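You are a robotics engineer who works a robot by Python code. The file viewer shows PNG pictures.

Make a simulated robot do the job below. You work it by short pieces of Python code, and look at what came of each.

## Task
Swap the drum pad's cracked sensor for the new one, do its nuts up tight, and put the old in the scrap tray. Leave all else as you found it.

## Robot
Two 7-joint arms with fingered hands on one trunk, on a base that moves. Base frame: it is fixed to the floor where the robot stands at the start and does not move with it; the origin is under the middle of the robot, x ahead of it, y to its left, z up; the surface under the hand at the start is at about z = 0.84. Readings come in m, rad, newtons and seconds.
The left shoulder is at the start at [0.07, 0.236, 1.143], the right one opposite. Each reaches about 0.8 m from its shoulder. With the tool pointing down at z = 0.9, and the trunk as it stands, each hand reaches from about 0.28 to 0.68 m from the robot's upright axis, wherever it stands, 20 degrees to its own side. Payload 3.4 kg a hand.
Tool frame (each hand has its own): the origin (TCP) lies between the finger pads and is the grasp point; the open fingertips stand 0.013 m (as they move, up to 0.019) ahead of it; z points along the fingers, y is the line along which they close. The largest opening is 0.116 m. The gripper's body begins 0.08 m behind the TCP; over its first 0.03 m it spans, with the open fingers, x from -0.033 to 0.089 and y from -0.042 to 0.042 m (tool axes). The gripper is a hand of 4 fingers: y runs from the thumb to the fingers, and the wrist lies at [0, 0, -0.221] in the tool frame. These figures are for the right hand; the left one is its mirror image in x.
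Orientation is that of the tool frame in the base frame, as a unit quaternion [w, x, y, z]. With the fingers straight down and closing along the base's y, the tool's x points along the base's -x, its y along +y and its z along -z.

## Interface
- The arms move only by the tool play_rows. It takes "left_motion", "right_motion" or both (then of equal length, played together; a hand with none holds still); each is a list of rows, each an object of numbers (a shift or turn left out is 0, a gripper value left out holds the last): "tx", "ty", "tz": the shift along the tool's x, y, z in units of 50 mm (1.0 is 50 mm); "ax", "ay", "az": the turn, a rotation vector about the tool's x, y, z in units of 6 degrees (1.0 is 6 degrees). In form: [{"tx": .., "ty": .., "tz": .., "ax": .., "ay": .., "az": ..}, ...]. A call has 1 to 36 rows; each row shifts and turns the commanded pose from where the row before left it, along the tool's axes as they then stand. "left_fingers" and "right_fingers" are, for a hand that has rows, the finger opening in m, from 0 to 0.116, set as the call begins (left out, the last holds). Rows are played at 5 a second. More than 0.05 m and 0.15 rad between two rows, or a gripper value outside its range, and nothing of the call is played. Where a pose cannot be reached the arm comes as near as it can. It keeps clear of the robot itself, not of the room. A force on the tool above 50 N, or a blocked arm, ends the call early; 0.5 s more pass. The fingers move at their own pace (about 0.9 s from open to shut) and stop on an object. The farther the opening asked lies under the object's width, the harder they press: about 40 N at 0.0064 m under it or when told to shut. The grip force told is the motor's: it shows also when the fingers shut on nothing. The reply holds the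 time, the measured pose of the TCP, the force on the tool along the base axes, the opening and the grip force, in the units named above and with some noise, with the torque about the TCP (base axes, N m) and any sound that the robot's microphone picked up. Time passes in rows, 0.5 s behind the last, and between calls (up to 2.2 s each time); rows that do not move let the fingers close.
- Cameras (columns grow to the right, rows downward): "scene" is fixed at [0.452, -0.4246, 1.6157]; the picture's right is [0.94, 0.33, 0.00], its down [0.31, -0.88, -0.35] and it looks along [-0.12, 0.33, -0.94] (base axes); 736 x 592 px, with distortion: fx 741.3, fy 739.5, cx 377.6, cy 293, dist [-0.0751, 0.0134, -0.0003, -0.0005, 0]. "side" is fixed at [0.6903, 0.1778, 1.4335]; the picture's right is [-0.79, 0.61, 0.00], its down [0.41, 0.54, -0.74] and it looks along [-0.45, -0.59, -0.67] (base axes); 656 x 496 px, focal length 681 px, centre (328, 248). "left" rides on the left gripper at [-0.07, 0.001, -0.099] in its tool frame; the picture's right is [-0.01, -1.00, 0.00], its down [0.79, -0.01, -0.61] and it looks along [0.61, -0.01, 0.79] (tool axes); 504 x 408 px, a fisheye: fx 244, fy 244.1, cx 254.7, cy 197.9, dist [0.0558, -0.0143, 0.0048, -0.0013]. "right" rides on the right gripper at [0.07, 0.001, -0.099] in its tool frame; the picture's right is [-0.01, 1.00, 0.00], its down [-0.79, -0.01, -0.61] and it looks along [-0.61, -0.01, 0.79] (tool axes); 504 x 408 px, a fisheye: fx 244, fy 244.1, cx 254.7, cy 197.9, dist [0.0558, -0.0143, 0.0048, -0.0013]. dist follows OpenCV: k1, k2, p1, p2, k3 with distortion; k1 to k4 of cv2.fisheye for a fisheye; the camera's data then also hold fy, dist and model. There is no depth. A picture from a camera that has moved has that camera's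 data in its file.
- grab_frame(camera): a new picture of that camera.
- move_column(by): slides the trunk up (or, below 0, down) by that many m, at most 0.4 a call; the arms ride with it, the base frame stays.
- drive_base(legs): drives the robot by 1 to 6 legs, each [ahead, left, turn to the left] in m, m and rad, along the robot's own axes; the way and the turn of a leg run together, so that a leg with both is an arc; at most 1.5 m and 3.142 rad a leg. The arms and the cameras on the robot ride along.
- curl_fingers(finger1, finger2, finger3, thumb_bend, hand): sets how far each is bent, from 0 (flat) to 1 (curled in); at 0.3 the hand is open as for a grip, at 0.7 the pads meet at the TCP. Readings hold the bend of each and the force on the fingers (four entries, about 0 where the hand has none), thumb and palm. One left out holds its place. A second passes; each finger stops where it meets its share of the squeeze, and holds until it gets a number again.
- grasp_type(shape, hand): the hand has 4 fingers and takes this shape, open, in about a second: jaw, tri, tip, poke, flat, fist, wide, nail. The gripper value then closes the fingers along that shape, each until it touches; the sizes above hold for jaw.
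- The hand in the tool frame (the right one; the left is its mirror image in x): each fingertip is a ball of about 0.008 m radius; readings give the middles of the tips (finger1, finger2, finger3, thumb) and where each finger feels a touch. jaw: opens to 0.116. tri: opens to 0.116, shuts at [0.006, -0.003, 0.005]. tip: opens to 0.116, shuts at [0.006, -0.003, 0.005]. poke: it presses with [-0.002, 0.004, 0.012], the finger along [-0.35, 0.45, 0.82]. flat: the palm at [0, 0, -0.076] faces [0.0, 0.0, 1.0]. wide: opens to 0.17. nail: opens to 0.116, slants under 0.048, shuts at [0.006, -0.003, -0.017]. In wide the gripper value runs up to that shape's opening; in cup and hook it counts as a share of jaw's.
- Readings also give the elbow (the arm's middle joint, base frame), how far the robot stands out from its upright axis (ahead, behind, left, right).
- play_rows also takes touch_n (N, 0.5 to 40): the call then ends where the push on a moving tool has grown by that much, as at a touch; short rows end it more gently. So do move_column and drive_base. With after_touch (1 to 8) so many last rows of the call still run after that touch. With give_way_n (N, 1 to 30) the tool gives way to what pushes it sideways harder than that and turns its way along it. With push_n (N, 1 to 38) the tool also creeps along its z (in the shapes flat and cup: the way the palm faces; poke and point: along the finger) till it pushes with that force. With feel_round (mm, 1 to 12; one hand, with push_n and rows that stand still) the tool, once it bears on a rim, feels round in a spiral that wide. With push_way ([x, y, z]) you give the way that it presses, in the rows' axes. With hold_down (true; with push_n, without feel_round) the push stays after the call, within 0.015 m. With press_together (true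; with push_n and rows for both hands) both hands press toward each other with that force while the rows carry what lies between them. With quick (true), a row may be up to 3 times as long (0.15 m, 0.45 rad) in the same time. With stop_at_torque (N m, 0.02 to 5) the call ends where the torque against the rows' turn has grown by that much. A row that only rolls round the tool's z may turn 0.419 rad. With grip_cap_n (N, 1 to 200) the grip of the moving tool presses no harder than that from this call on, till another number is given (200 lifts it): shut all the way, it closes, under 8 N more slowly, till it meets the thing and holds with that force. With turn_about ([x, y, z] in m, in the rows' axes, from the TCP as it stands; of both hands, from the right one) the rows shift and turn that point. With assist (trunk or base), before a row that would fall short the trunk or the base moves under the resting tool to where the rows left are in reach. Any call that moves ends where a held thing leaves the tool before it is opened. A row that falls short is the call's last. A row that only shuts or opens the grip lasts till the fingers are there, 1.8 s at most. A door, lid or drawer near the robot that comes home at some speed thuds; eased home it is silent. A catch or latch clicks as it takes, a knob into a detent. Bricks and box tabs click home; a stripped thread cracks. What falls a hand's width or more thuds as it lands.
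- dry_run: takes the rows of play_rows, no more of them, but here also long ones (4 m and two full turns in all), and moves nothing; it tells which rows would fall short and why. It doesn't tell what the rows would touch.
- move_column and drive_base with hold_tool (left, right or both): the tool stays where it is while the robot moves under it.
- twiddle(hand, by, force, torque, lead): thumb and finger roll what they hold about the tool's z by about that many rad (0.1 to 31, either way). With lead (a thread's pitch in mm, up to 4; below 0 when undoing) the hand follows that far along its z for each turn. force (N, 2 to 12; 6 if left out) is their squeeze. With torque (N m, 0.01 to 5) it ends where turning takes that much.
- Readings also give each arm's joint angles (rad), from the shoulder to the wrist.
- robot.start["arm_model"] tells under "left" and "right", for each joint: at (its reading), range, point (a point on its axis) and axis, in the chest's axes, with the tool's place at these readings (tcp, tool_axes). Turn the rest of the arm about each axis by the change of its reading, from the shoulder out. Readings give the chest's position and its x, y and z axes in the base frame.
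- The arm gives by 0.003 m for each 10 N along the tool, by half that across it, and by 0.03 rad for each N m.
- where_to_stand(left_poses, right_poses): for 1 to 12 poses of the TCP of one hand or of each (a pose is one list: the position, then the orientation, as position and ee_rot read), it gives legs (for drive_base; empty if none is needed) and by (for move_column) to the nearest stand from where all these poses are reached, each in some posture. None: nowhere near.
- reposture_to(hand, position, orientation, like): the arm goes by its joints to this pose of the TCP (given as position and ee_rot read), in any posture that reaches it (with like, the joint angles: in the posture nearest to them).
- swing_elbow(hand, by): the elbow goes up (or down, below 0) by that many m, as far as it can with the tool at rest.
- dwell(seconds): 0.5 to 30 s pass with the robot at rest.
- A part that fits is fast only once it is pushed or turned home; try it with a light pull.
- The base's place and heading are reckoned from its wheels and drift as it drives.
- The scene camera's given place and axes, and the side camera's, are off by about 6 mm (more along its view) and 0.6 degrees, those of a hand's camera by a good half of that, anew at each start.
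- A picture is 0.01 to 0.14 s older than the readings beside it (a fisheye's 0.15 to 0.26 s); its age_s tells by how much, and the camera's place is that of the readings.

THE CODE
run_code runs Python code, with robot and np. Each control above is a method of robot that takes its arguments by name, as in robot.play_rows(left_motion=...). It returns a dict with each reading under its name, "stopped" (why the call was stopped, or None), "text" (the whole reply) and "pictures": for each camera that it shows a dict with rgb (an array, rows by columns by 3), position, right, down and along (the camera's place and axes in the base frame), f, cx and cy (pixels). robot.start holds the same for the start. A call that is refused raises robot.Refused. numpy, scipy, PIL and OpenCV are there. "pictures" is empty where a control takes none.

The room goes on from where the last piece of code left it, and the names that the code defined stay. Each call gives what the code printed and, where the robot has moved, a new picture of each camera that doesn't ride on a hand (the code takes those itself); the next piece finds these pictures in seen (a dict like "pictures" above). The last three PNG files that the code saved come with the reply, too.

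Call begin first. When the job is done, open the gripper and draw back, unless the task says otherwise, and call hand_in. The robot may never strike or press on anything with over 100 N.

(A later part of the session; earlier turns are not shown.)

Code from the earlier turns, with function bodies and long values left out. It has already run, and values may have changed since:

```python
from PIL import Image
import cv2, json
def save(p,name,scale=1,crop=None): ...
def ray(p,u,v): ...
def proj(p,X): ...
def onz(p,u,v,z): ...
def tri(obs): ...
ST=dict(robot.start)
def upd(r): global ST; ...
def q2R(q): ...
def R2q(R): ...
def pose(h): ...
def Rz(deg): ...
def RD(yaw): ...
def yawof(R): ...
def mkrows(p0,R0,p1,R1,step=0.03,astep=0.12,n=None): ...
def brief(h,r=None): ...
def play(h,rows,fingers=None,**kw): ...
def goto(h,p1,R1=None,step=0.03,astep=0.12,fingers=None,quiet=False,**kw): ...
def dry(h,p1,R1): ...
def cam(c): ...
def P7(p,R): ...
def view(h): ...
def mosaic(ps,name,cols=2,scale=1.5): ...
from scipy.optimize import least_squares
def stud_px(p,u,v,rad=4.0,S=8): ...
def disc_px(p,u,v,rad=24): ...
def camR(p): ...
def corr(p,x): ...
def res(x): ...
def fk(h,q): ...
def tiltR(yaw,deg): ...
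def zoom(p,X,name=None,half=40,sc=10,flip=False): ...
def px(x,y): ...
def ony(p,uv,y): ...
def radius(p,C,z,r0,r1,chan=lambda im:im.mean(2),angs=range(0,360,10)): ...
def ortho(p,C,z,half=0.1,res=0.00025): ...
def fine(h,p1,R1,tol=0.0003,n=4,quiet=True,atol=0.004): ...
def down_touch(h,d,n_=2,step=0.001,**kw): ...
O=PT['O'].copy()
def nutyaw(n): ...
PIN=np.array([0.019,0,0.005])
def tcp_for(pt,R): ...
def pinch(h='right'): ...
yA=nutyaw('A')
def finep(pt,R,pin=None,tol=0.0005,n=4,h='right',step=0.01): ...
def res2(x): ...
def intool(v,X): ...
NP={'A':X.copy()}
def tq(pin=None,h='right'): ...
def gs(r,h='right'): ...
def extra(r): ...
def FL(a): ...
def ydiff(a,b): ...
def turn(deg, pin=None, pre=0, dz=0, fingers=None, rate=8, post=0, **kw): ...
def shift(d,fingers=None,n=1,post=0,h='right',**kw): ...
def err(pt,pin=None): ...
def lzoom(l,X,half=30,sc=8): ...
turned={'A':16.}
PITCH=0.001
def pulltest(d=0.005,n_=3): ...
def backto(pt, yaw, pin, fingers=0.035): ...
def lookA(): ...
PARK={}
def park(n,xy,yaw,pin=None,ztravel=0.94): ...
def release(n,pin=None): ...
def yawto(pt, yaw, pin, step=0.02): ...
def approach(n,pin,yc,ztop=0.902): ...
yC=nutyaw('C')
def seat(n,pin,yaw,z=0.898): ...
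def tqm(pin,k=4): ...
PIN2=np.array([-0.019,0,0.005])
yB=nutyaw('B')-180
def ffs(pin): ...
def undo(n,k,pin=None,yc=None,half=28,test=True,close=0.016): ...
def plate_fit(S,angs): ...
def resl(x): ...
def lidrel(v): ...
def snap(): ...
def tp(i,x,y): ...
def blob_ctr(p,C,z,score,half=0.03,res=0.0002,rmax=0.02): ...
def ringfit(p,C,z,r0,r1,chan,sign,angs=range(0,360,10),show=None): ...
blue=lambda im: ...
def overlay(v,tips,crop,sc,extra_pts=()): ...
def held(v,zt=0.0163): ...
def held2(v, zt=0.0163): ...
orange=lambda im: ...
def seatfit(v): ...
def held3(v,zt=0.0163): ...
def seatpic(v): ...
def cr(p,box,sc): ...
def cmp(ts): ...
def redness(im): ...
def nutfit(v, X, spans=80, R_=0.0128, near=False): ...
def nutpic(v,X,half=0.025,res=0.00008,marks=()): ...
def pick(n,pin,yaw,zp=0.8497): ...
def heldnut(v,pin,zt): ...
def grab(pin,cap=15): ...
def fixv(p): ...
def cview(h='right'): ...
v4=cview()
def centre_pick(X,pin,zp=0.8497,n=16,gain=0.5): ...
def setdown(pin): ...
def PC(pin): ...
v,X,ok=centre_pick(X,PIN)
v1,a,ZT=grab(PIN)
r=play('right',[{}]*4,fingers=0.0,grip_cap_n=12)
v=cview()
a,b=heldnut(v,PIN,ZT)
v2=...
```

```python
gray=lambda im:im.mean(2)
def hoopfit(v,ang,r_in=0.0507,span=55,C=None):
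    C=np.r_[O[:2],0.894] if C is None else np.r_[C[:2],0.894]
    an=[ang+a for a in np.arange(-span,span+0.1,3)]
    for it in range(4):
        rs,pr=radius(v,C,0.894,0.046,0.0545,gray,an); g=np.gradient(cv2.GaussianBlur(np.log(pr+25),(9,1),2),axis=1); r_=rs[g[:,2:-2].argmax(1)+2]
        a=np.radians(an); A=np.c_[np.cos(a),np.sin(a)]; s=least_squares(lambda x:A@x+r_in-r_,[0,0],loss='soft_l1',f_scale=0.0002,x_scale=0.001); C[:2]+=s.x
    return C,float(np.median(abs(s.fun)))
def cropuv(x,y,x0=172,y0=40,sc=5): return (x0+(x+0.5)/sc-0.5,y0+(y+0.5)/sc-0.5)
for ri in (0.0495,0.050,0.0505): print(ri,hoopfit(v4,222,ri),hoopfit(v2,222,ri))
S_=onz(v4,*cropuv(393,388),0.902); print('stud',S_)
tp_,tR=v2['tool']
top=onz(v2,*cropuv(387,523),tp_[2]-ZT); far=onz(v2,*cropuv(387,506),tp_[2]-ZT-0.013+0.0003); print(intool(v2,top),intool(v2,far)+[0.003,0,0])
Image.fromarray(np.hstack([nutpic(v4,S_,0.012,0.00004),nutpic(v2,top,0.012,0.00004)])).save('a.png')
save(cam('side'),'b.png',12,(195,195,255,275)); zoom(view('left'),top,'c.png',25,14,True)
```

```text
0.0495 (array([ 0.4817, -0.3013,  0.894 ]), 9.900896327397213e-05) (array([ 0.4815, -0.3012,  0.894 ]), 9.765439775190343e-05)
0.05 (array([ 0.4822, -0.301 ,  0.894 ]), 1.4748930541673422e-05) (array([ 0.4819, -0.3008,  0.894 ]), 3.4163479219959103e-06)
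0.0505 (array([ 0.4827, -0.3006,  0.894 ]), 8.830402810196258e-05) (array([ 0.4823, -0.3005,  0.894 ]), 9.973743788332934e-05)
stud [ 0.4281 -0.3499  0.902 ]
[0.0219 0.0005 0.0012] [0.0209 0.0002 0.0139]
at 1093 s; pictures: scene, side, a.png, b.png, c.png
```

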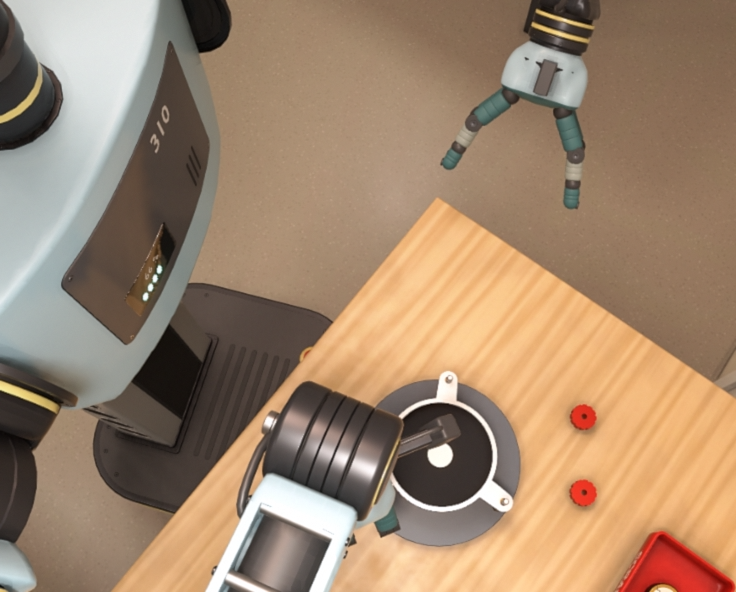

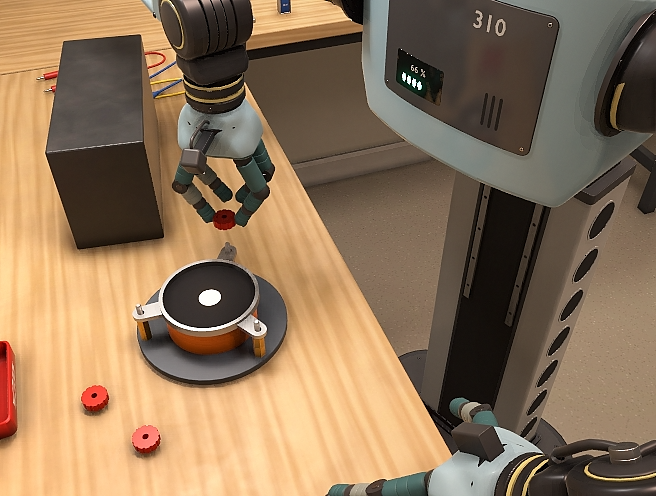

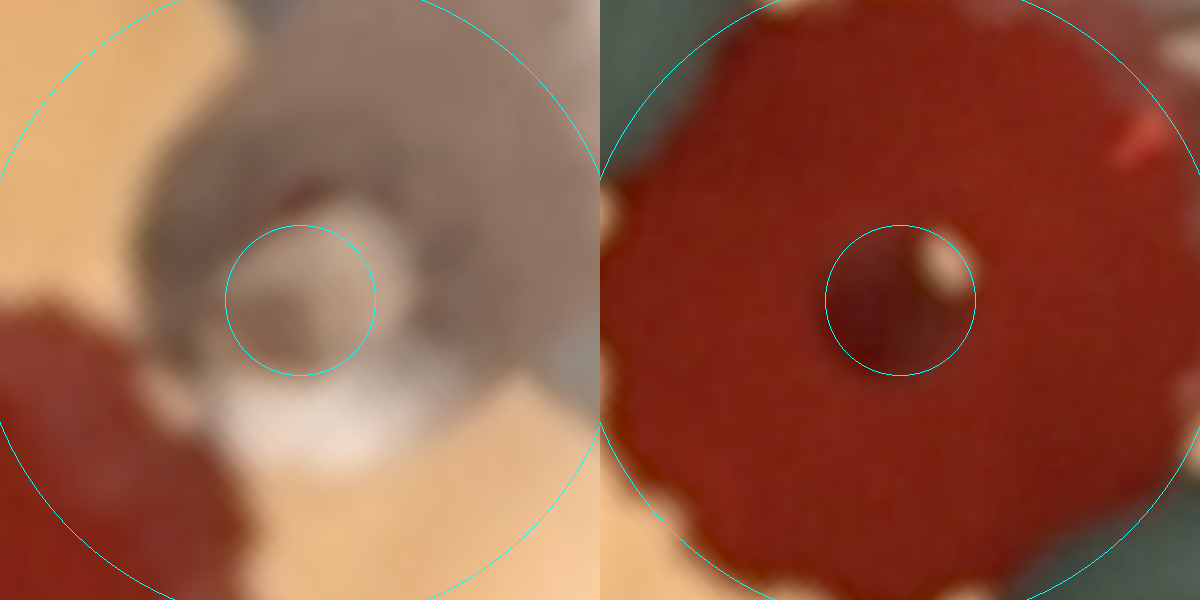

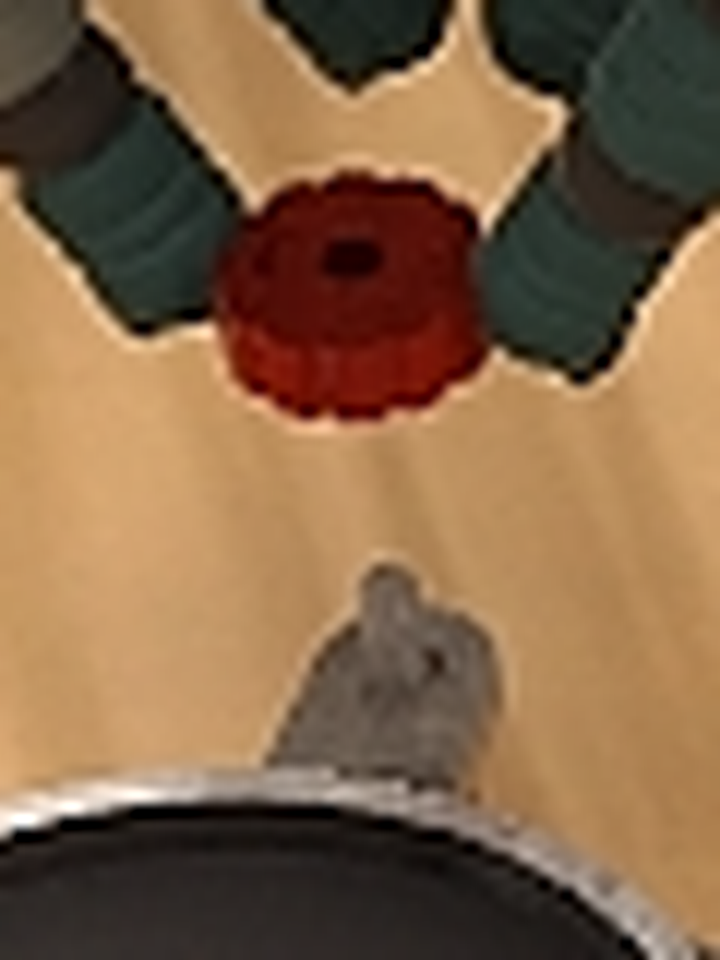

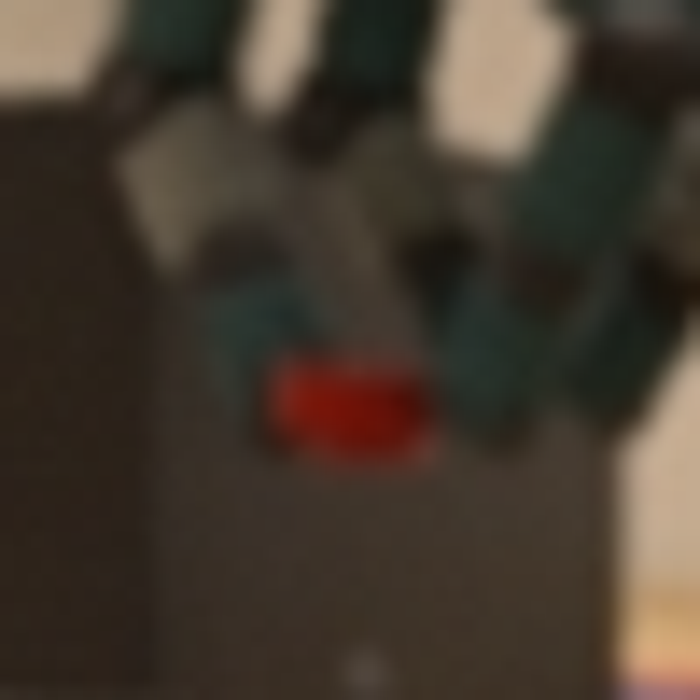

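```python
SOFF={'C':np.array([-0.0551,-0.0498])}
ANG={'A':102,'B':-18,'C':222}
def studnow(v,n):
    C,m=hoopfit(v,ANG[n],0.05); return np.r_[C[:2]+SOFF[n],0.902]
def servo_nut(n,MB,R,gap=0.0025,tol=0.0005,N=14,studf=None,quiet=False):
    studf=studf or studnow
    for i in range(N):
        v=cview(); S_=studf(v,n); tp_,tR=v['tool']; d=S_+[0,0,gap]-(tp_+tR@MB)
        if not quiet: print('d',(d*1000).round(2))
        if np.linalg.norm(d[:2])<tol and -0.002<d[2]<0.001: return v,True
        g=0.8 if np.linalg.norm(d)>0.003 else 0.5
        shift(d*g,n=max(2,int(np.linalg.norm(d)/0.003)))
    return v,False
MB=np.array([0.0209,0.0003,0.0142])
v,ok=servo_nut('C',MB,RD(yC)); print(ok)
if ok:
    r=down_touch('right',0.013,2,step=0.001); brief('right'); gs(r)
v5=cview(); tp_,tR=v5['tool']; print(studnow(v5,'C')-(tp_+tR@MB))
mosaic([dict(rgb=w['rgb'][90:200,192:312]) for w in (v,v5)],'a.png',2,6); save(cam('side'),'b.png',12,(195,205,255,275))
```

```text
d [  0.88  -0.6  -24.49]
d [ 0.13 -0.22 -4.09]
d [ 0.43  0.26 -1.89]
d [ 0.18 -0.31 -1.29]
True
  >> stopped in row 14 (right hand): the force on the tool changed by as much as was asked; the commanded pose now lies on the row's line, as far along as the tool got
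right t 1102.0 p [ 0.4112 -0.3658  0.9074] yaw -137.8 z [-0.0033  0.003  -1.    ] F [-0.7, 1.1, -1.6] T [-0.05, 0.05, 0.03] open 0.0186 grip 7.5 stop stopped in row 14 (right hand): the force on the tool changed by as much as was asked; the commanded pose now lies on the row's line, as far along as the tool got
  tips [[0.0183, 0.018, 0.006], [-0.019, 0.0084, 0.0009], [-0.0189, -0.0067, 0.0009], [0.0189, -0.018, 0.0043]] touch [[0.02, 0.0126, 0.005], None, None, [0.0206, -0.0129, 0.004]] ff [6.3, 0.0, 0.0, 0.0, 6.7, 0.0]
[0.0008 0.0006 0.0091]
at 1103 s; pictures: scene, side, a.png, b.png
```

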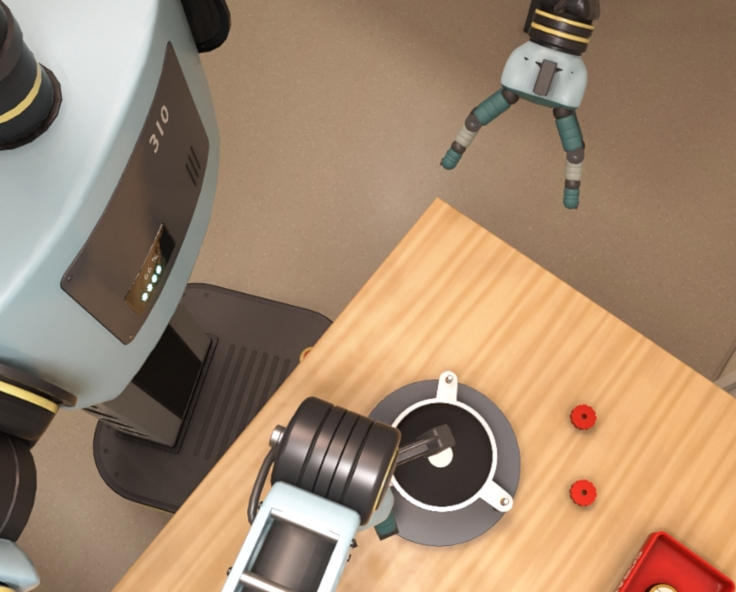

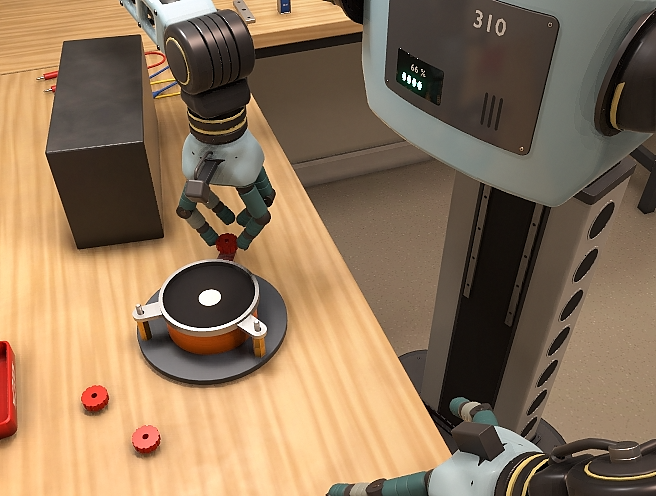

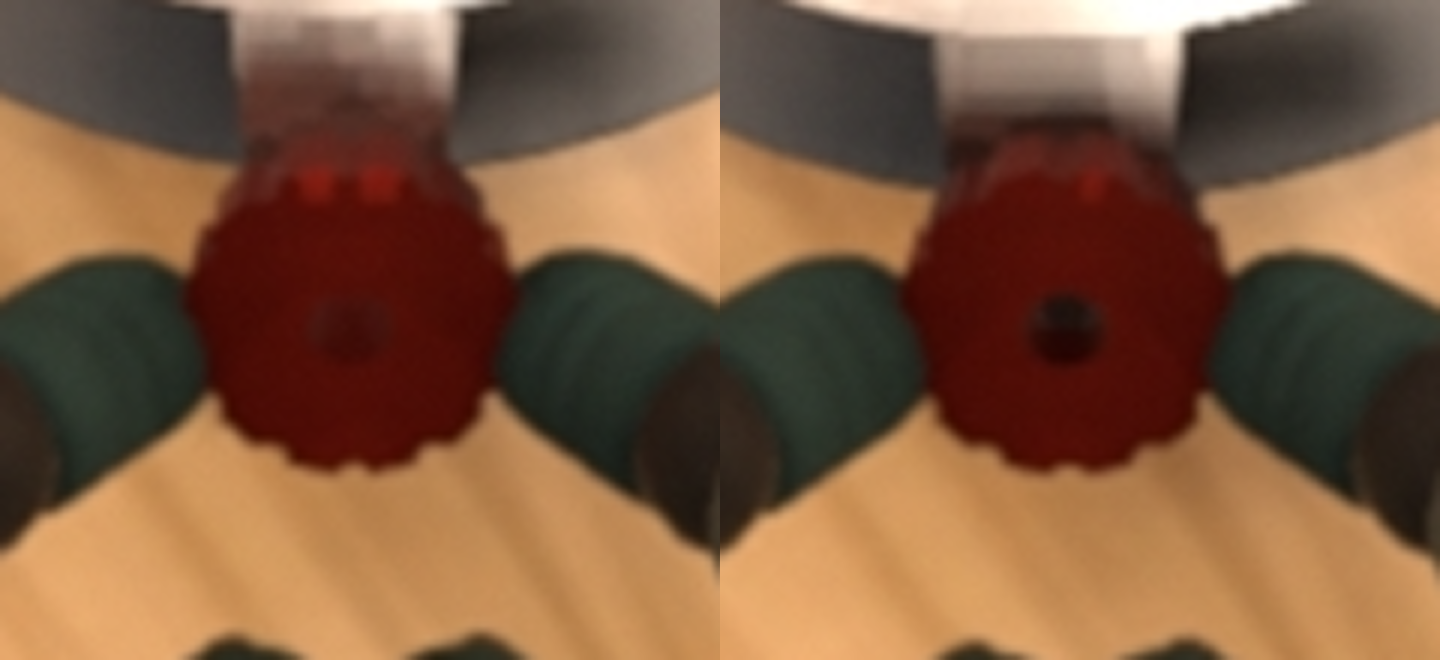

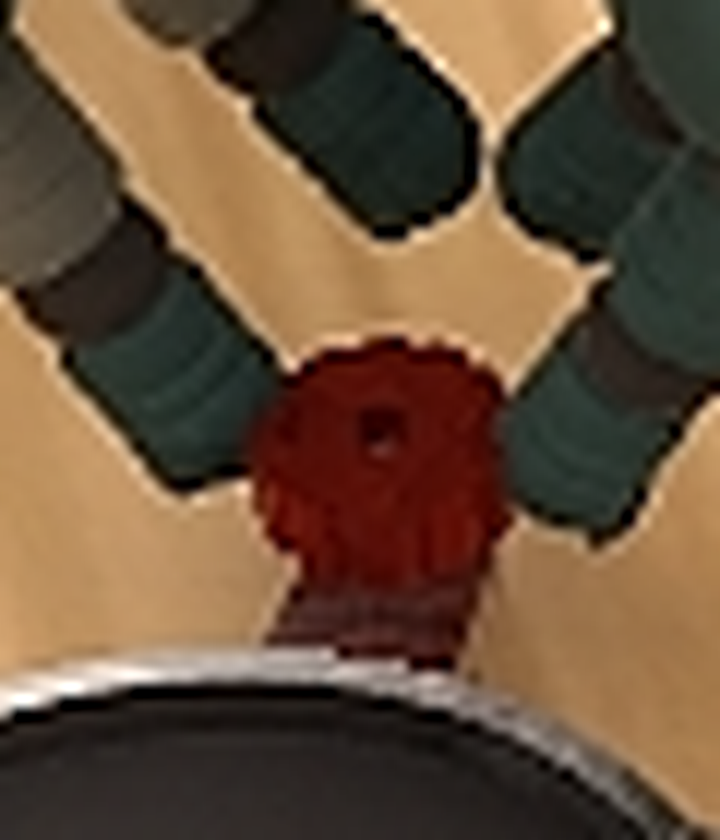

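```python
NP['C']=studnow(v5,'C'); print(NP['C'])
def doup(n,k,pin=None,yc=None,half=28,push=0.0,close=0.016,cap=10,stop=0.12,test=False):
    pin=PIN if pin is None else pin; yc=nutyaw(n) if yc is None else yc
    for i in range(k):
        tgt=np.r_[NP[n][:2],0.898+PITCH*max(turned[n],0)/360]
        backto(tgt,yc+half,pin); e=err(tgt,pin)
        if np.linalg.norm(e)>1.6: e=finep(tgt,RD(yc+half),pin,tol=0.0012,n=2)
        y0=yawof(pose('right')[1])
        r=turn(-2*half,pin,pre=3,dz=-push-0.00015,fingers=close,grip_cap_n=cap,stop_at_torque=stop)
        got=-ydiff(yawof(pose('right')[1]),y0); turned[n]-=got
        t=tq(pin); f=ffs(pin); F=ST['right_force']; tc=[x for x in (r.get('right_touch') or []) if x]
        s='%.0f got %.0f e %s tq %.2f F %s f %s x %s'%(turned[n],got,e.round(1),t,F,f,[x[0] for x in tc])
        if test:
            free,dz,fz,r2=pulltest(0.004,2.5); s+=' free %s %.1f'%(free,dz)
            if free: down_touch('right',0.007,1.5)
        print(s)
        if r['stopped'] or min(f)<1: return r['stopped'] or 'nogrip'
    return None
r=turn(-28,PIN,dz=-0.0007); turned['C']=1170-28; brief('right')
print(doup('C',2,push=0.0007))
print(doup('C',1,push=0.0003,test=True))
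v=cview(); save(v,'a.png',6,(192,90,312,200))
```

```text
[ 0.4277 -0.3512  0.902 ]
right t 1104.0 p [ 0.4061 -0.3564  0.9052] yaw -165.3 z [-0.0017 -0.0022 -1.    ] F [-3.9, 0.0, -1.6] T [-0.04, 0.02, 0.08] open 0.0202 grip 11.7 stop None
1086 got 56 e [0.3 1.2 0.5] tq 0.02 F [-0.6, 0.7, 1.4] f (9.2, 9.7) x [0.0187, 0.0179]
1030 got 56 e [-0.3 -0.8  1. ] tq -0.02 F [-3.6, 0.2, 1.1] f (9.6, 10.3) x [0.0176, 0.0195]
None
974 got 56 e [-0.8 -0.1 -0.6] tq -0.01 F [0.9, -1.8, 0.7] f (10.5, 8.9) x [0.0179, 0.0183] free False 1.5
None
at 1127 s; pictures: scene, side, a.png
```

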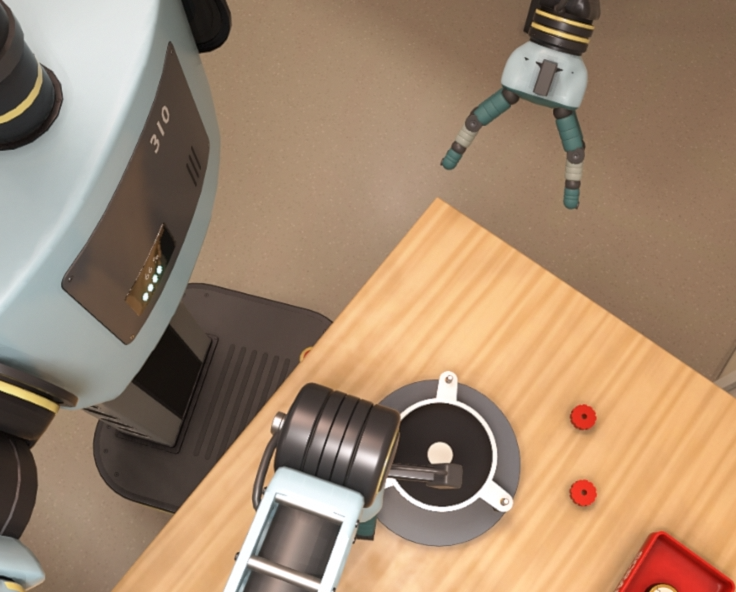

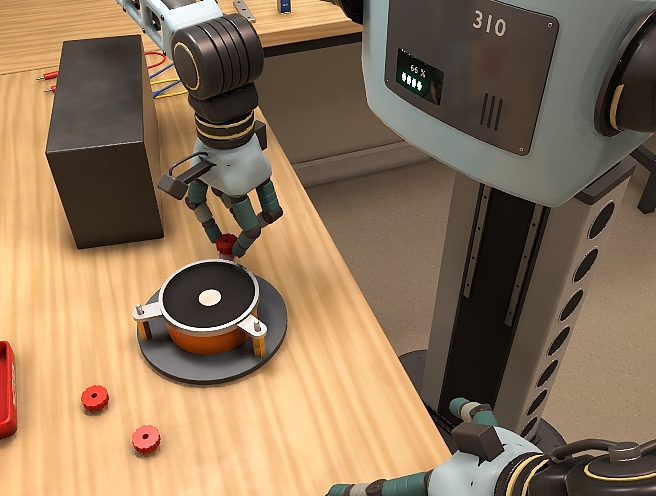

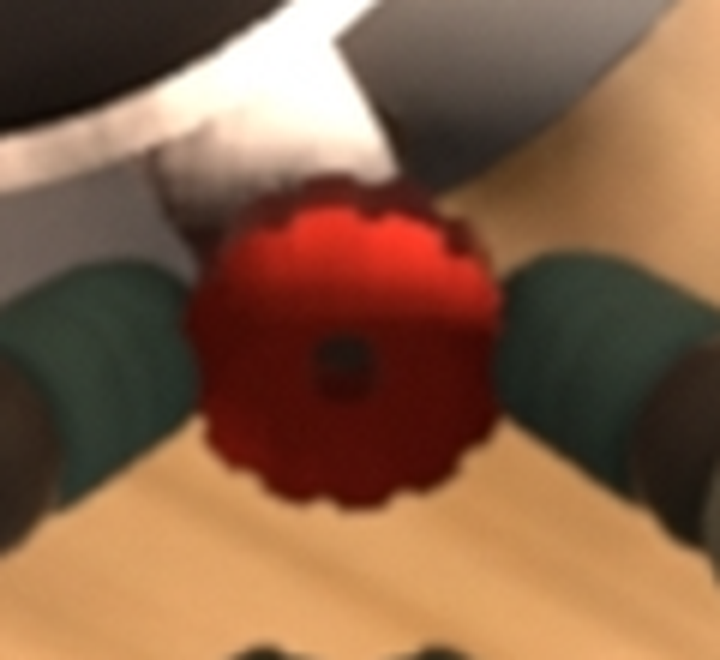

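```python
print(doup('C',15))
v=cview(); save(v,'a.png',6,(192,90,312,200)); print(turned)
```

```text
918 got 56 e [1.7 0.8 0.8] tq -0.01 F [0.8, -0.6, 0.3] f (5.2, 3.8) x [0.0171, 0.0172]
863 got 56 e [-1.2 -0.1 -0.6] tq 0.01 F [-0.4, 0.8, 0.0] f (8.5, 10.1) x [0.0189, 0.0182]
807 got 56 e [-0.4  0.3  0.7] tq 0.04 F [-3.3, 0.5, -0.9] f (8.2, 9.5) x [0.0187, 0.0181]
751 got 56 e [-0.1  0.  -0.3] tq 0.05 F [-2.4, -1.5, 0.7] f (9.5, 9.7) x [0.0177, 0.0199]
695 got 56 e [0.1 0.9 1.3] tq 0.02 F [-1.4, -1.4, 0.2] f (10.2, 9.0) x [0.0183, 0.0189]
639 got 56 e [-0.9  0.3  0.5] tq 0.04 F [0.4, -1.2, 0.9] f (5.2, 3.7) x [0.0191, 0.0175]
582 got 56 e [ 0.1  1.5 -0.2] tq 0.06 F [-0.5, -1.6, -0.1] f (9.3, 8.3) x [0.0182, 0.0185]
526 got 56 e [-0.7  0.4 -0.5] tq 0.04 F [0.0, -2.2, 0.0] f (10.1, 8.3) x [0.0179, 0.0187]
471 got 56 e [-0.5 -0.3 -0. ] tq 0.02 F [-2.2, -0.5, -0.1] f (5.3, 5.4) x [0.0182, 0.0197]
415 got 56 e [ 0.5  0.3 -0.2] tq 0.03 F [-1.1, 0.4, -0.9] f (8.4, 9.6) x [0.019, 0.0159]
359 got 56 e [ 0.4 -0.3  0.9] tq 0.03 F [-2.2, -1.3, -0.2] f (10.6, 9.2) x [0.0191, 0.0174]
303 got 56 e [-0.4 -0.6 -0.4] tq 0.09 F [-0.8, -0.6, 0.3] f (10.2, 10.3) x [0.0177, 0.0196]
247 got 56 e [-0.8 -0.3 -0.6] tq 0.05 F [-4.0, 0.2, 0.3] f (9.7, 11.5) x [0.0173, 0.0198]
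191 got 56 e [ 0.1 -0.  -0.7] tq 0.05 F [-2.6, -0.1, 0.5] f (8.7, 10.1) x [0.0179, 0.0191]
135 got 56 e [-0.4 -0.9  0.3] tq 0.02 F [-3.9, 0.5, -0.4] f (8.5, 10.7) x [0.0199, 0.019]
None
{'A': 1168.0, 'C': np.float64(134.67808256098274), 'B': 1172.0}
at 1236 s; pictures: scene, side, a.png
```

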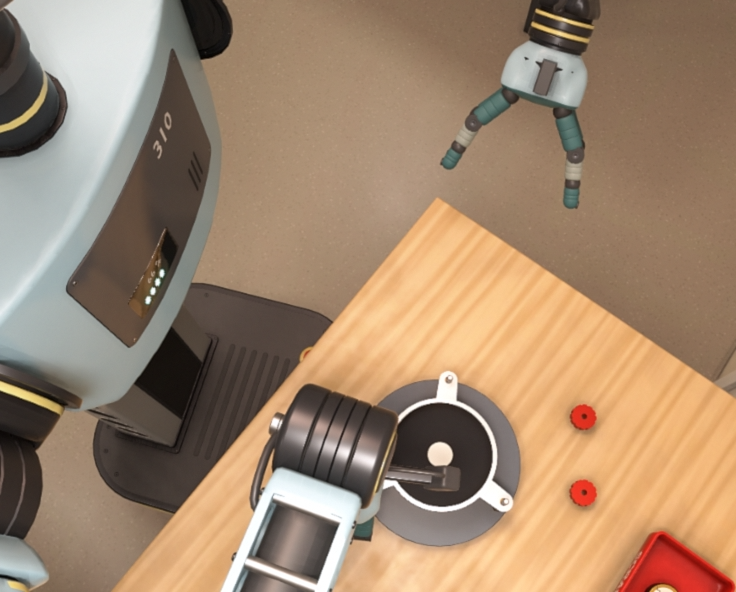

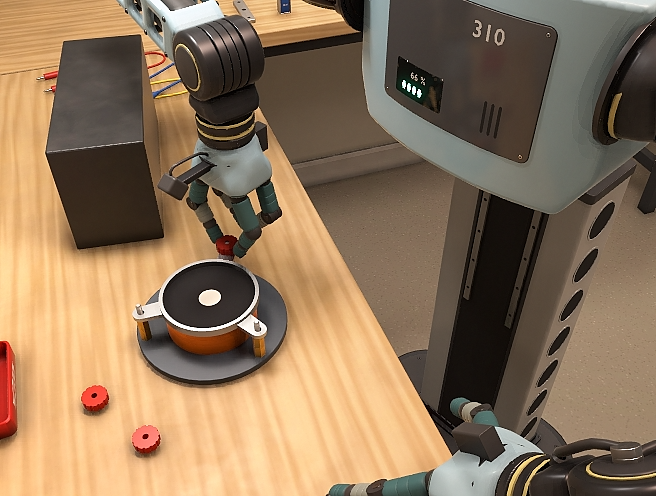

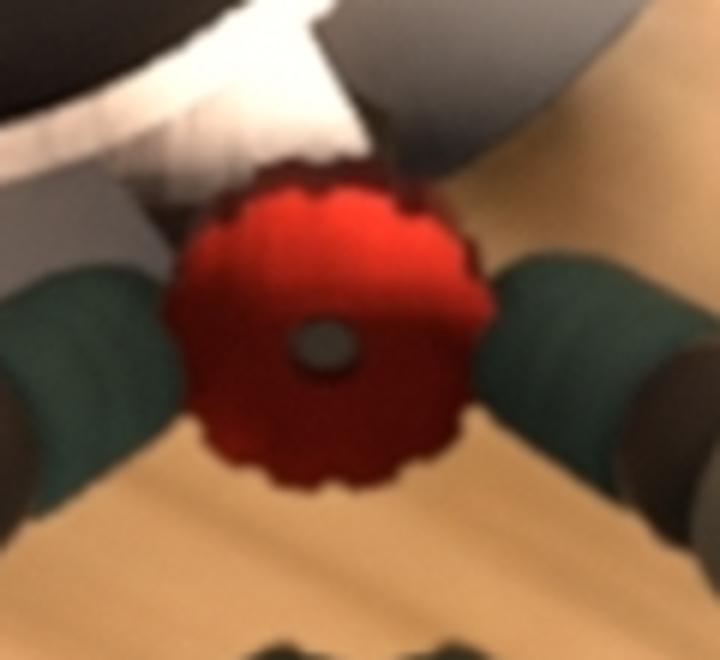

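```python
def leave(pin,z=0.95):
    play('right',[{}]*3,fingers=0.037); shift([0,0,0.02],n=4); p0,R0=pose('right'); goto('right',np.r_[p0[:2],z],R0,step=0.02,quiet=True)
leave(PIN)
yawto(np.r_[NP['B'][:2],0.95],yB,PIN2); finep(np.r_[NP['B'][:2],0.912],RD(yB),PIN2,tol=0.0015,n=2); vB=cview()
shift([0,0,0.035],n=3)
yawto(np.r_[NP['A'][:2],0.95],yA,PIN); finep(np.r_[NP['A'][:2],0.912],RD(yA),PIN,tol=0.0015,n=2); vA=cview()
shift([0,0,0.035],n=3)
print(hoopfit(vA,102,0.05))
Image.fromarray(np.hstack([nutpic(vA,NP['A'],0.012,0.00004),nutpic(vB,NP['B'],0.012,0.00004)])).save('a.png'); print(NP)
mosaic([vA,vB],'b.png')
```

```text
(array([ 0.4804, -0.302 ,  0.894 ]), 8.658519952256527e-06)
{'A': array([ 0.4655, -0.2288,  0.902 ]), 'C': array([ 0.4277, -0.3512,  0.902 ]), 'B': array([ 0.552, -0.324,  0.902])}
at 1252 s; pictures: scene, side, a.png, b.png
```

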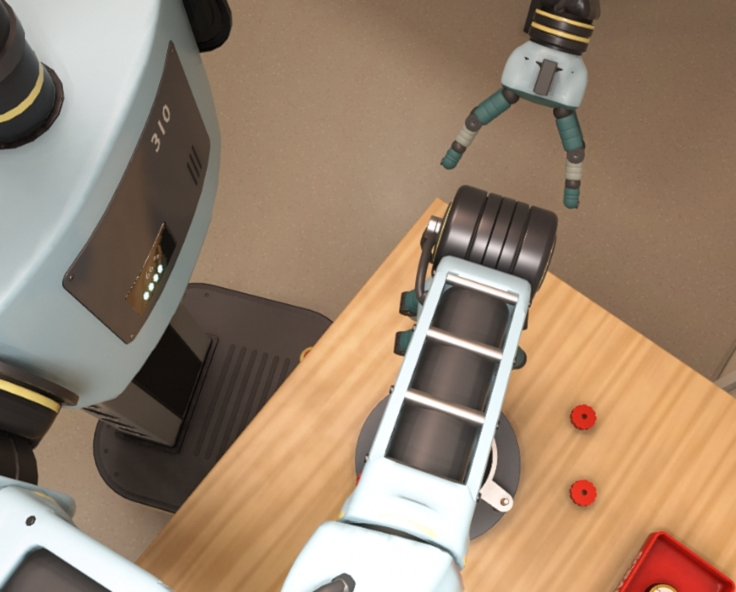

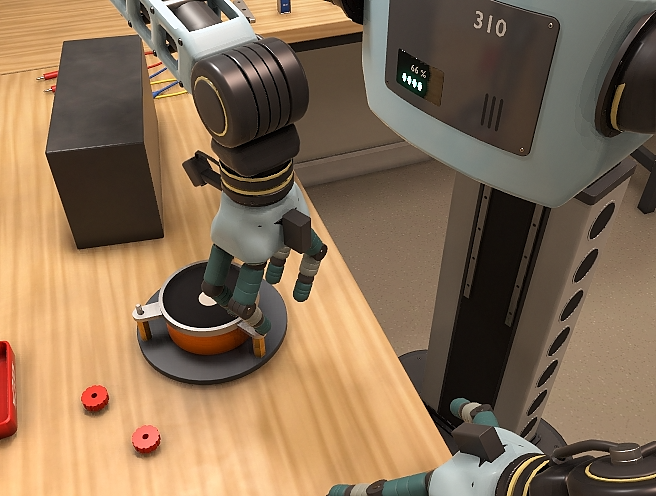

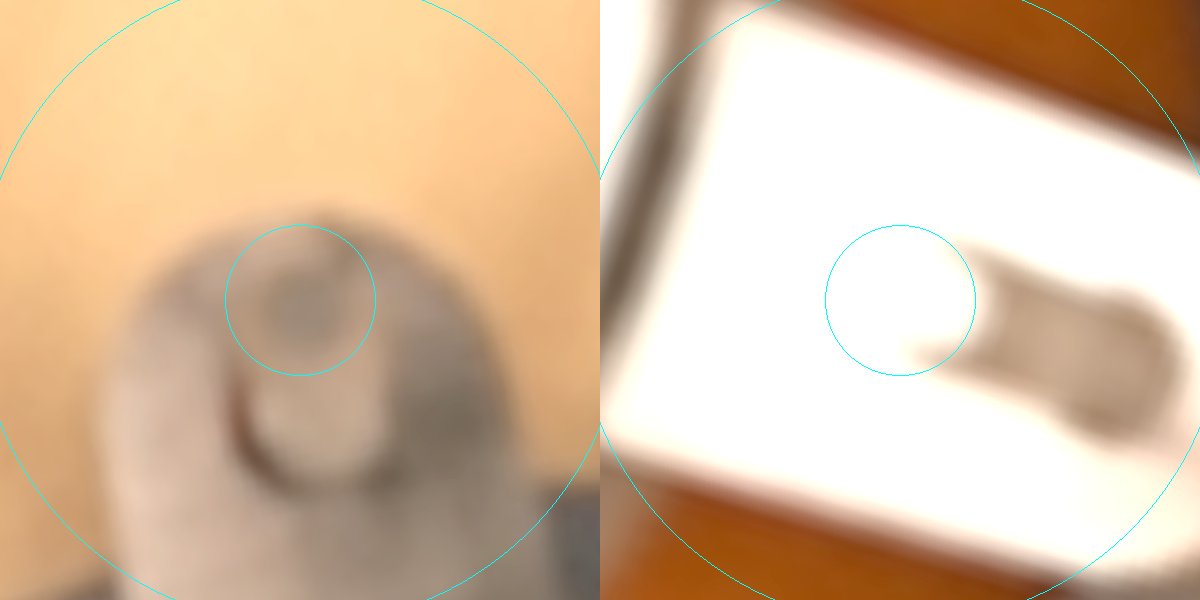

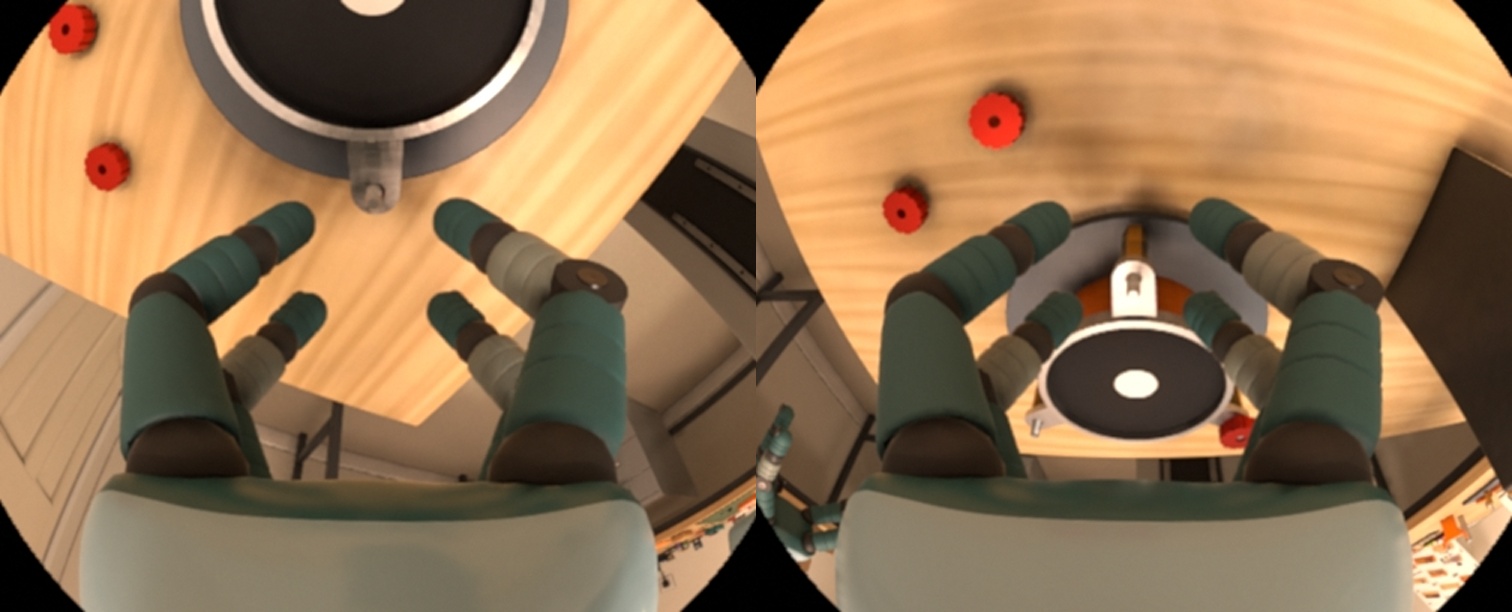

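```python
SOFF['A']=np.array([-0.0148,0.0731])
def PC(pin): return np.array([pin[0]+0.0004,0.0006,0.005])
def pick(n,pin,yaw,zp=0.8497):
    X=PARK[n]['X'].copy(); R=RD(yaw)
    yawto(np.r_[X[:2],0.95],yaw,pin)
    goto('right',np.r_[X[:2],0.872]-R@pin,R,step=0.015,quiet=True)
    v=cview(); X=nutfit(v,X)[0]; print('seen',X)
    finep(np.r_[X[:2],0.866],R,PC(pin),tol=0.001,n=2)
    p0,R0=pose('right'); r=play('right',mkrows(p0,R0,np.r_[X[:2],zp+0.0015]-R@PC(pin),R,0.002),touch_n=3)
    return centre_pick(X,pin,zp)
v,X,ok=pick('A',PIN,130); print(ok)
v1,a,ZT=grab(PIN,10)
Image.fromarray(np.hstack([nutpic(v,X),nutpic(v1,a)])).save('a.png')
```

```text
seen [ 0.6096 -0.2098  0.854 ]
off [0.3  0.08 1.91]
off [0.63 0.53 1.81]
off [-0.1   0.04  0.5 ]
True
  tips [[0.0184, 0.0179, 0.0043], [-0.0188, 0.0076, 0.0011], [-0.0195, -0.0054, 0.0014], [0.0201, -0.018, 0.0048]] touch [[0.0205, 0.013, 0.0038], None, None, [0.0189, -0.0124, 0.0042]] ff [9.4, 0.0, 0.0, 0.0, 9.5, 0.0]
on table 0.0010999999999999899 [0.0187 0.0017 0.0011] [0.0181 0.0008 0.0111]
  tips [[0.0184, 0.0179, 0.0043], [-0.0188, 0.0076, 0.0011], [-0.0195, -0.0054, 0.0014], [0.0201, -0.018, 0.0048]] touch [[0.0188, 0.0137, 0.0043], None, None, [0.0187, -0.0126, 0.0043]] ff [9.5, 0.0, 0.1, 0.0, 9.4, 0.0]
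lifted [0.0191 0.0013 0.0011] [0.0167 0.0024 0.0111]
at 1267 s; pictures: scene, side, a.png
```

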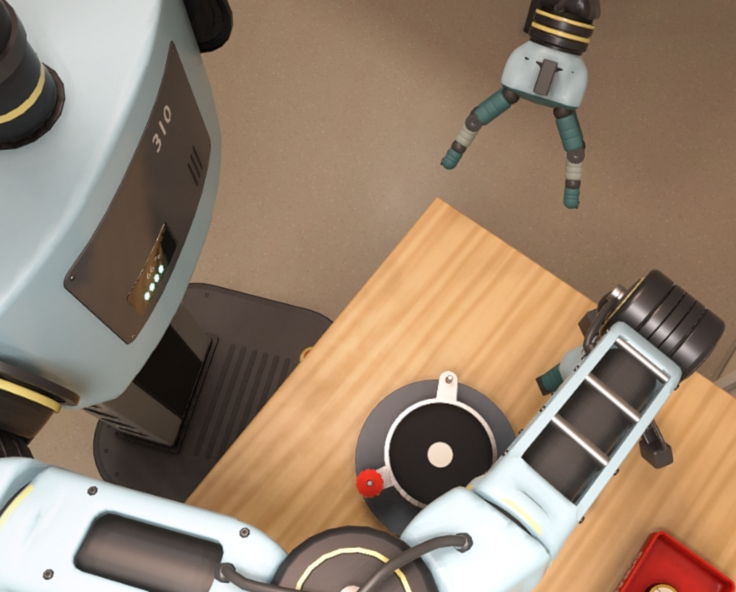

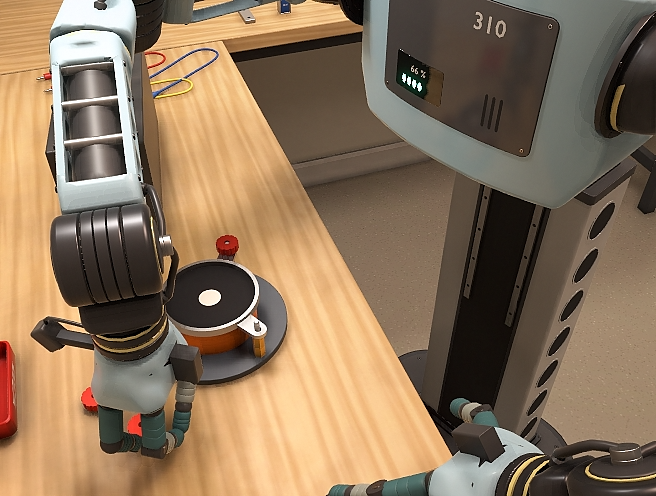

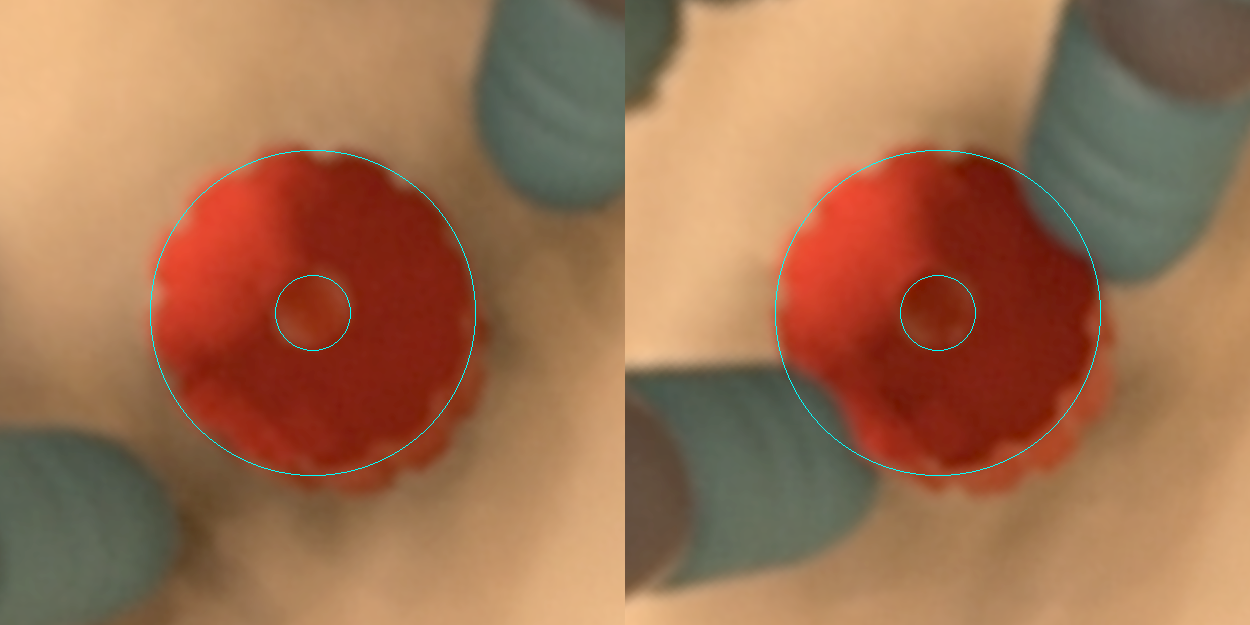

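```python
shift([0,0,0.07],n=5)
yawto(np.r_[NP['A'][:2],0.94],yA,PIN)
print(finep(np.r_[NP['A'][:2],0.922],RD(yA),np.array([0.0188,0.0013,0.005]),tol=0.001,n=2))
v2=cview(); a2,b2=heldnut(v2,PIN,ZT); print(intool(v2,a2),intool(v2,b2),ST['right_finger forces'])
tp_,tR=v2['tool']
Image.fromarray(nutpic(v2,tp_+tR@np.array([0.0188,0.0013,ZT]),0.02,0.00005)).save('a.png')
mosaic([dict(rgb=w['rgb'][90:200,192:312]) for w in (v1,v2)],'b.png',2,6)
```

```text
[-0.16   -0.0302  0.5935]
[0.0195 0.0012 0.0011] [0.0152 0.0004 0.0111] [9.4, 0.0, 0.0, 0.0, 9.4, 0.0]
at 1273 s; pictures: scene, side, a.png, b.png
```

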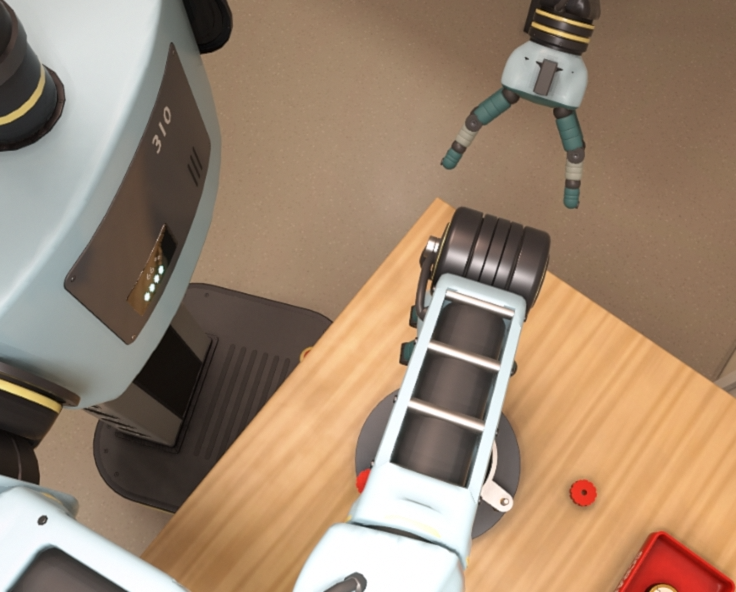

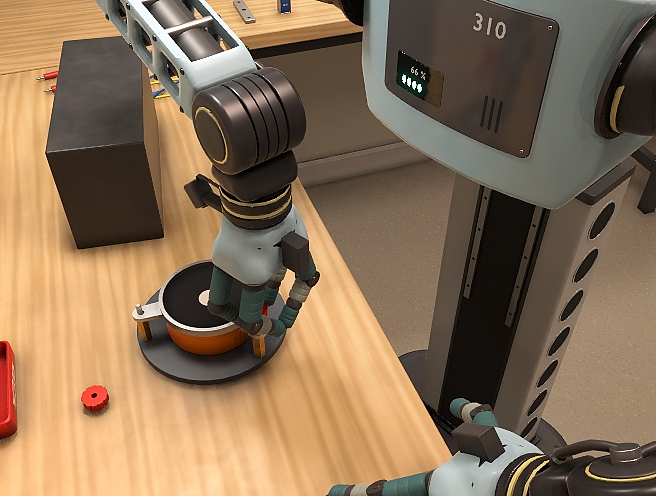

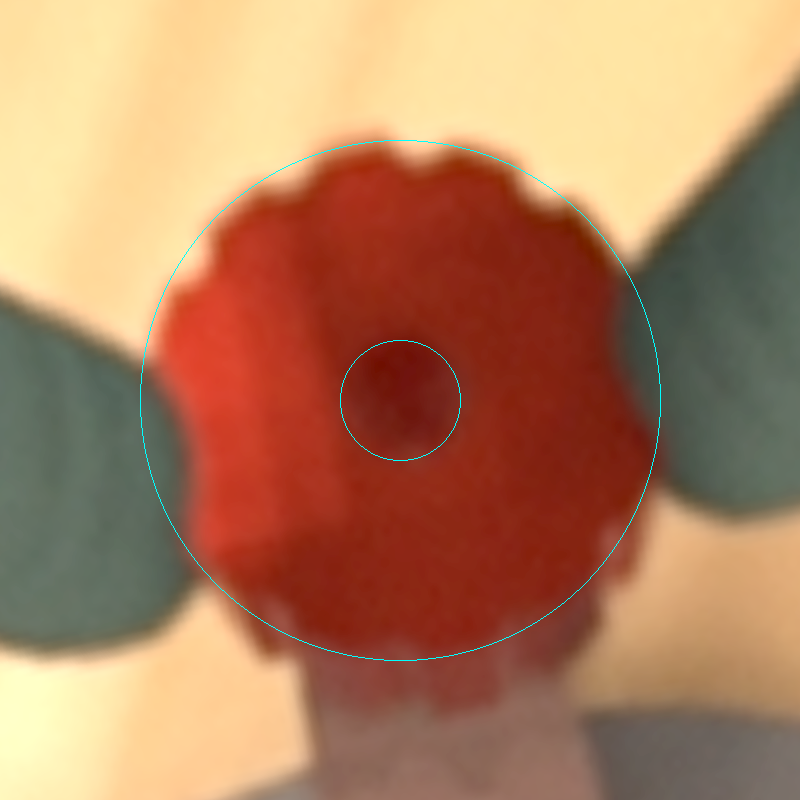

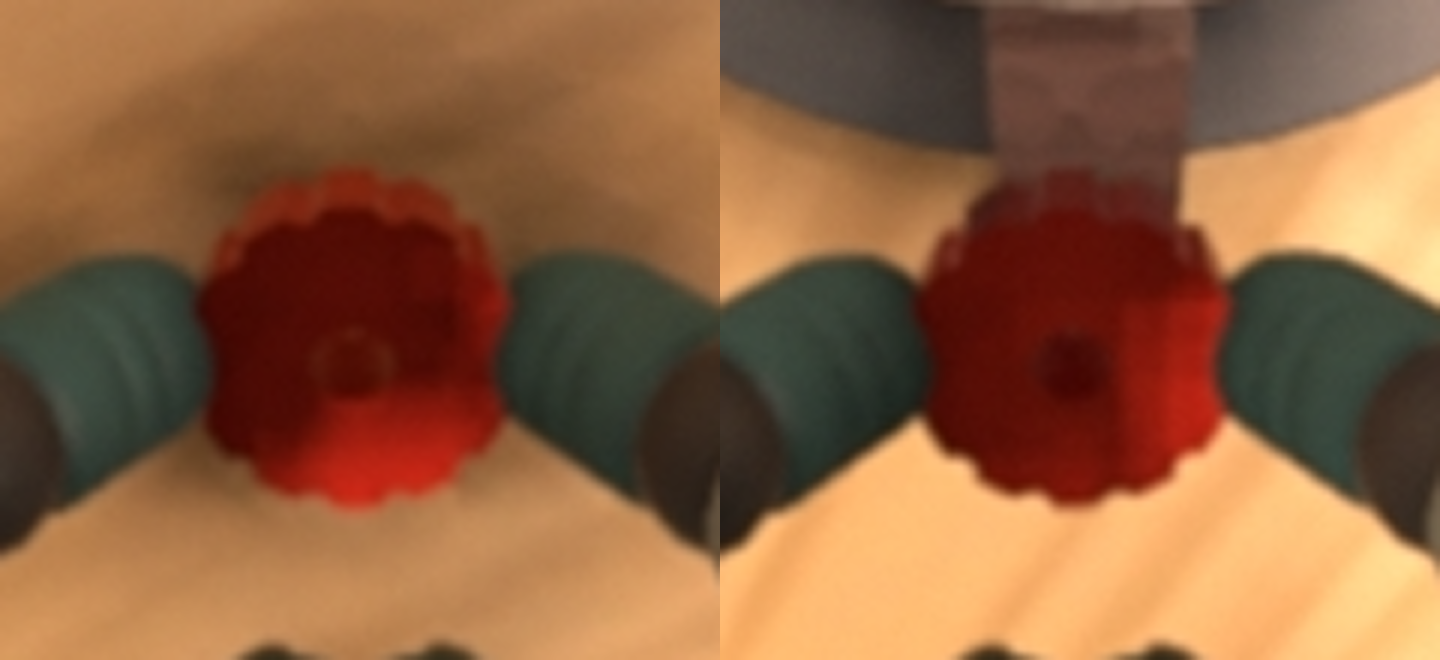

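```python
MB=np.array([0.0188,0.0012,0.0141])
v,ok=servo_nut('A',MB,RD(yA)); print(ok)
if ok:
    r=down_touch('right',0.014,2,step=0.001); brief('right'); gs(r)
v5=cview(); tp_,tR=v5['tool']; print(studnow(v5,'A')-(tp_+tR@MB))
mosaic([dict(rgb=w['rgb'][90:200,192:312]) for w in (v,v5)],'a.png',2,6)
```

```text
d [-0.72 -0.64 -9.09]
d [-0.1  -0.66  1.68]
d [-0.41 -0.41  1.08]
d [-0.53 -0.58 -1.72]
d [-0.05  0.41 -1.39]
True
right t 1280.9 p [ 0.463  -0.2105  0.9061] yaw 102.2 z [-0.005   0.0066 -1.    ] F [-0.4, 0.3, -0.2] T [-0.01, 0.02, -0.04] open 0.0181 grip 9.9 stop None
  tips [[0.0184, 0.0179, 0.0043], [-0.0188, 0.0076, 0.0011], [-0.0195, -0.0054, 0.0014], [0.0201, -0.018, 0.0048]] touch [[0.0185, 0.0136, 0.0035], None, None, [0.019, -0.0119, 0.0036]] ff [9.9, 0.1, 0.0, 0.1, 9.4, 0.0]
[0.0001 0.0002 0.01  ]
at 1281 s; pictures: scene, side, a.png
```

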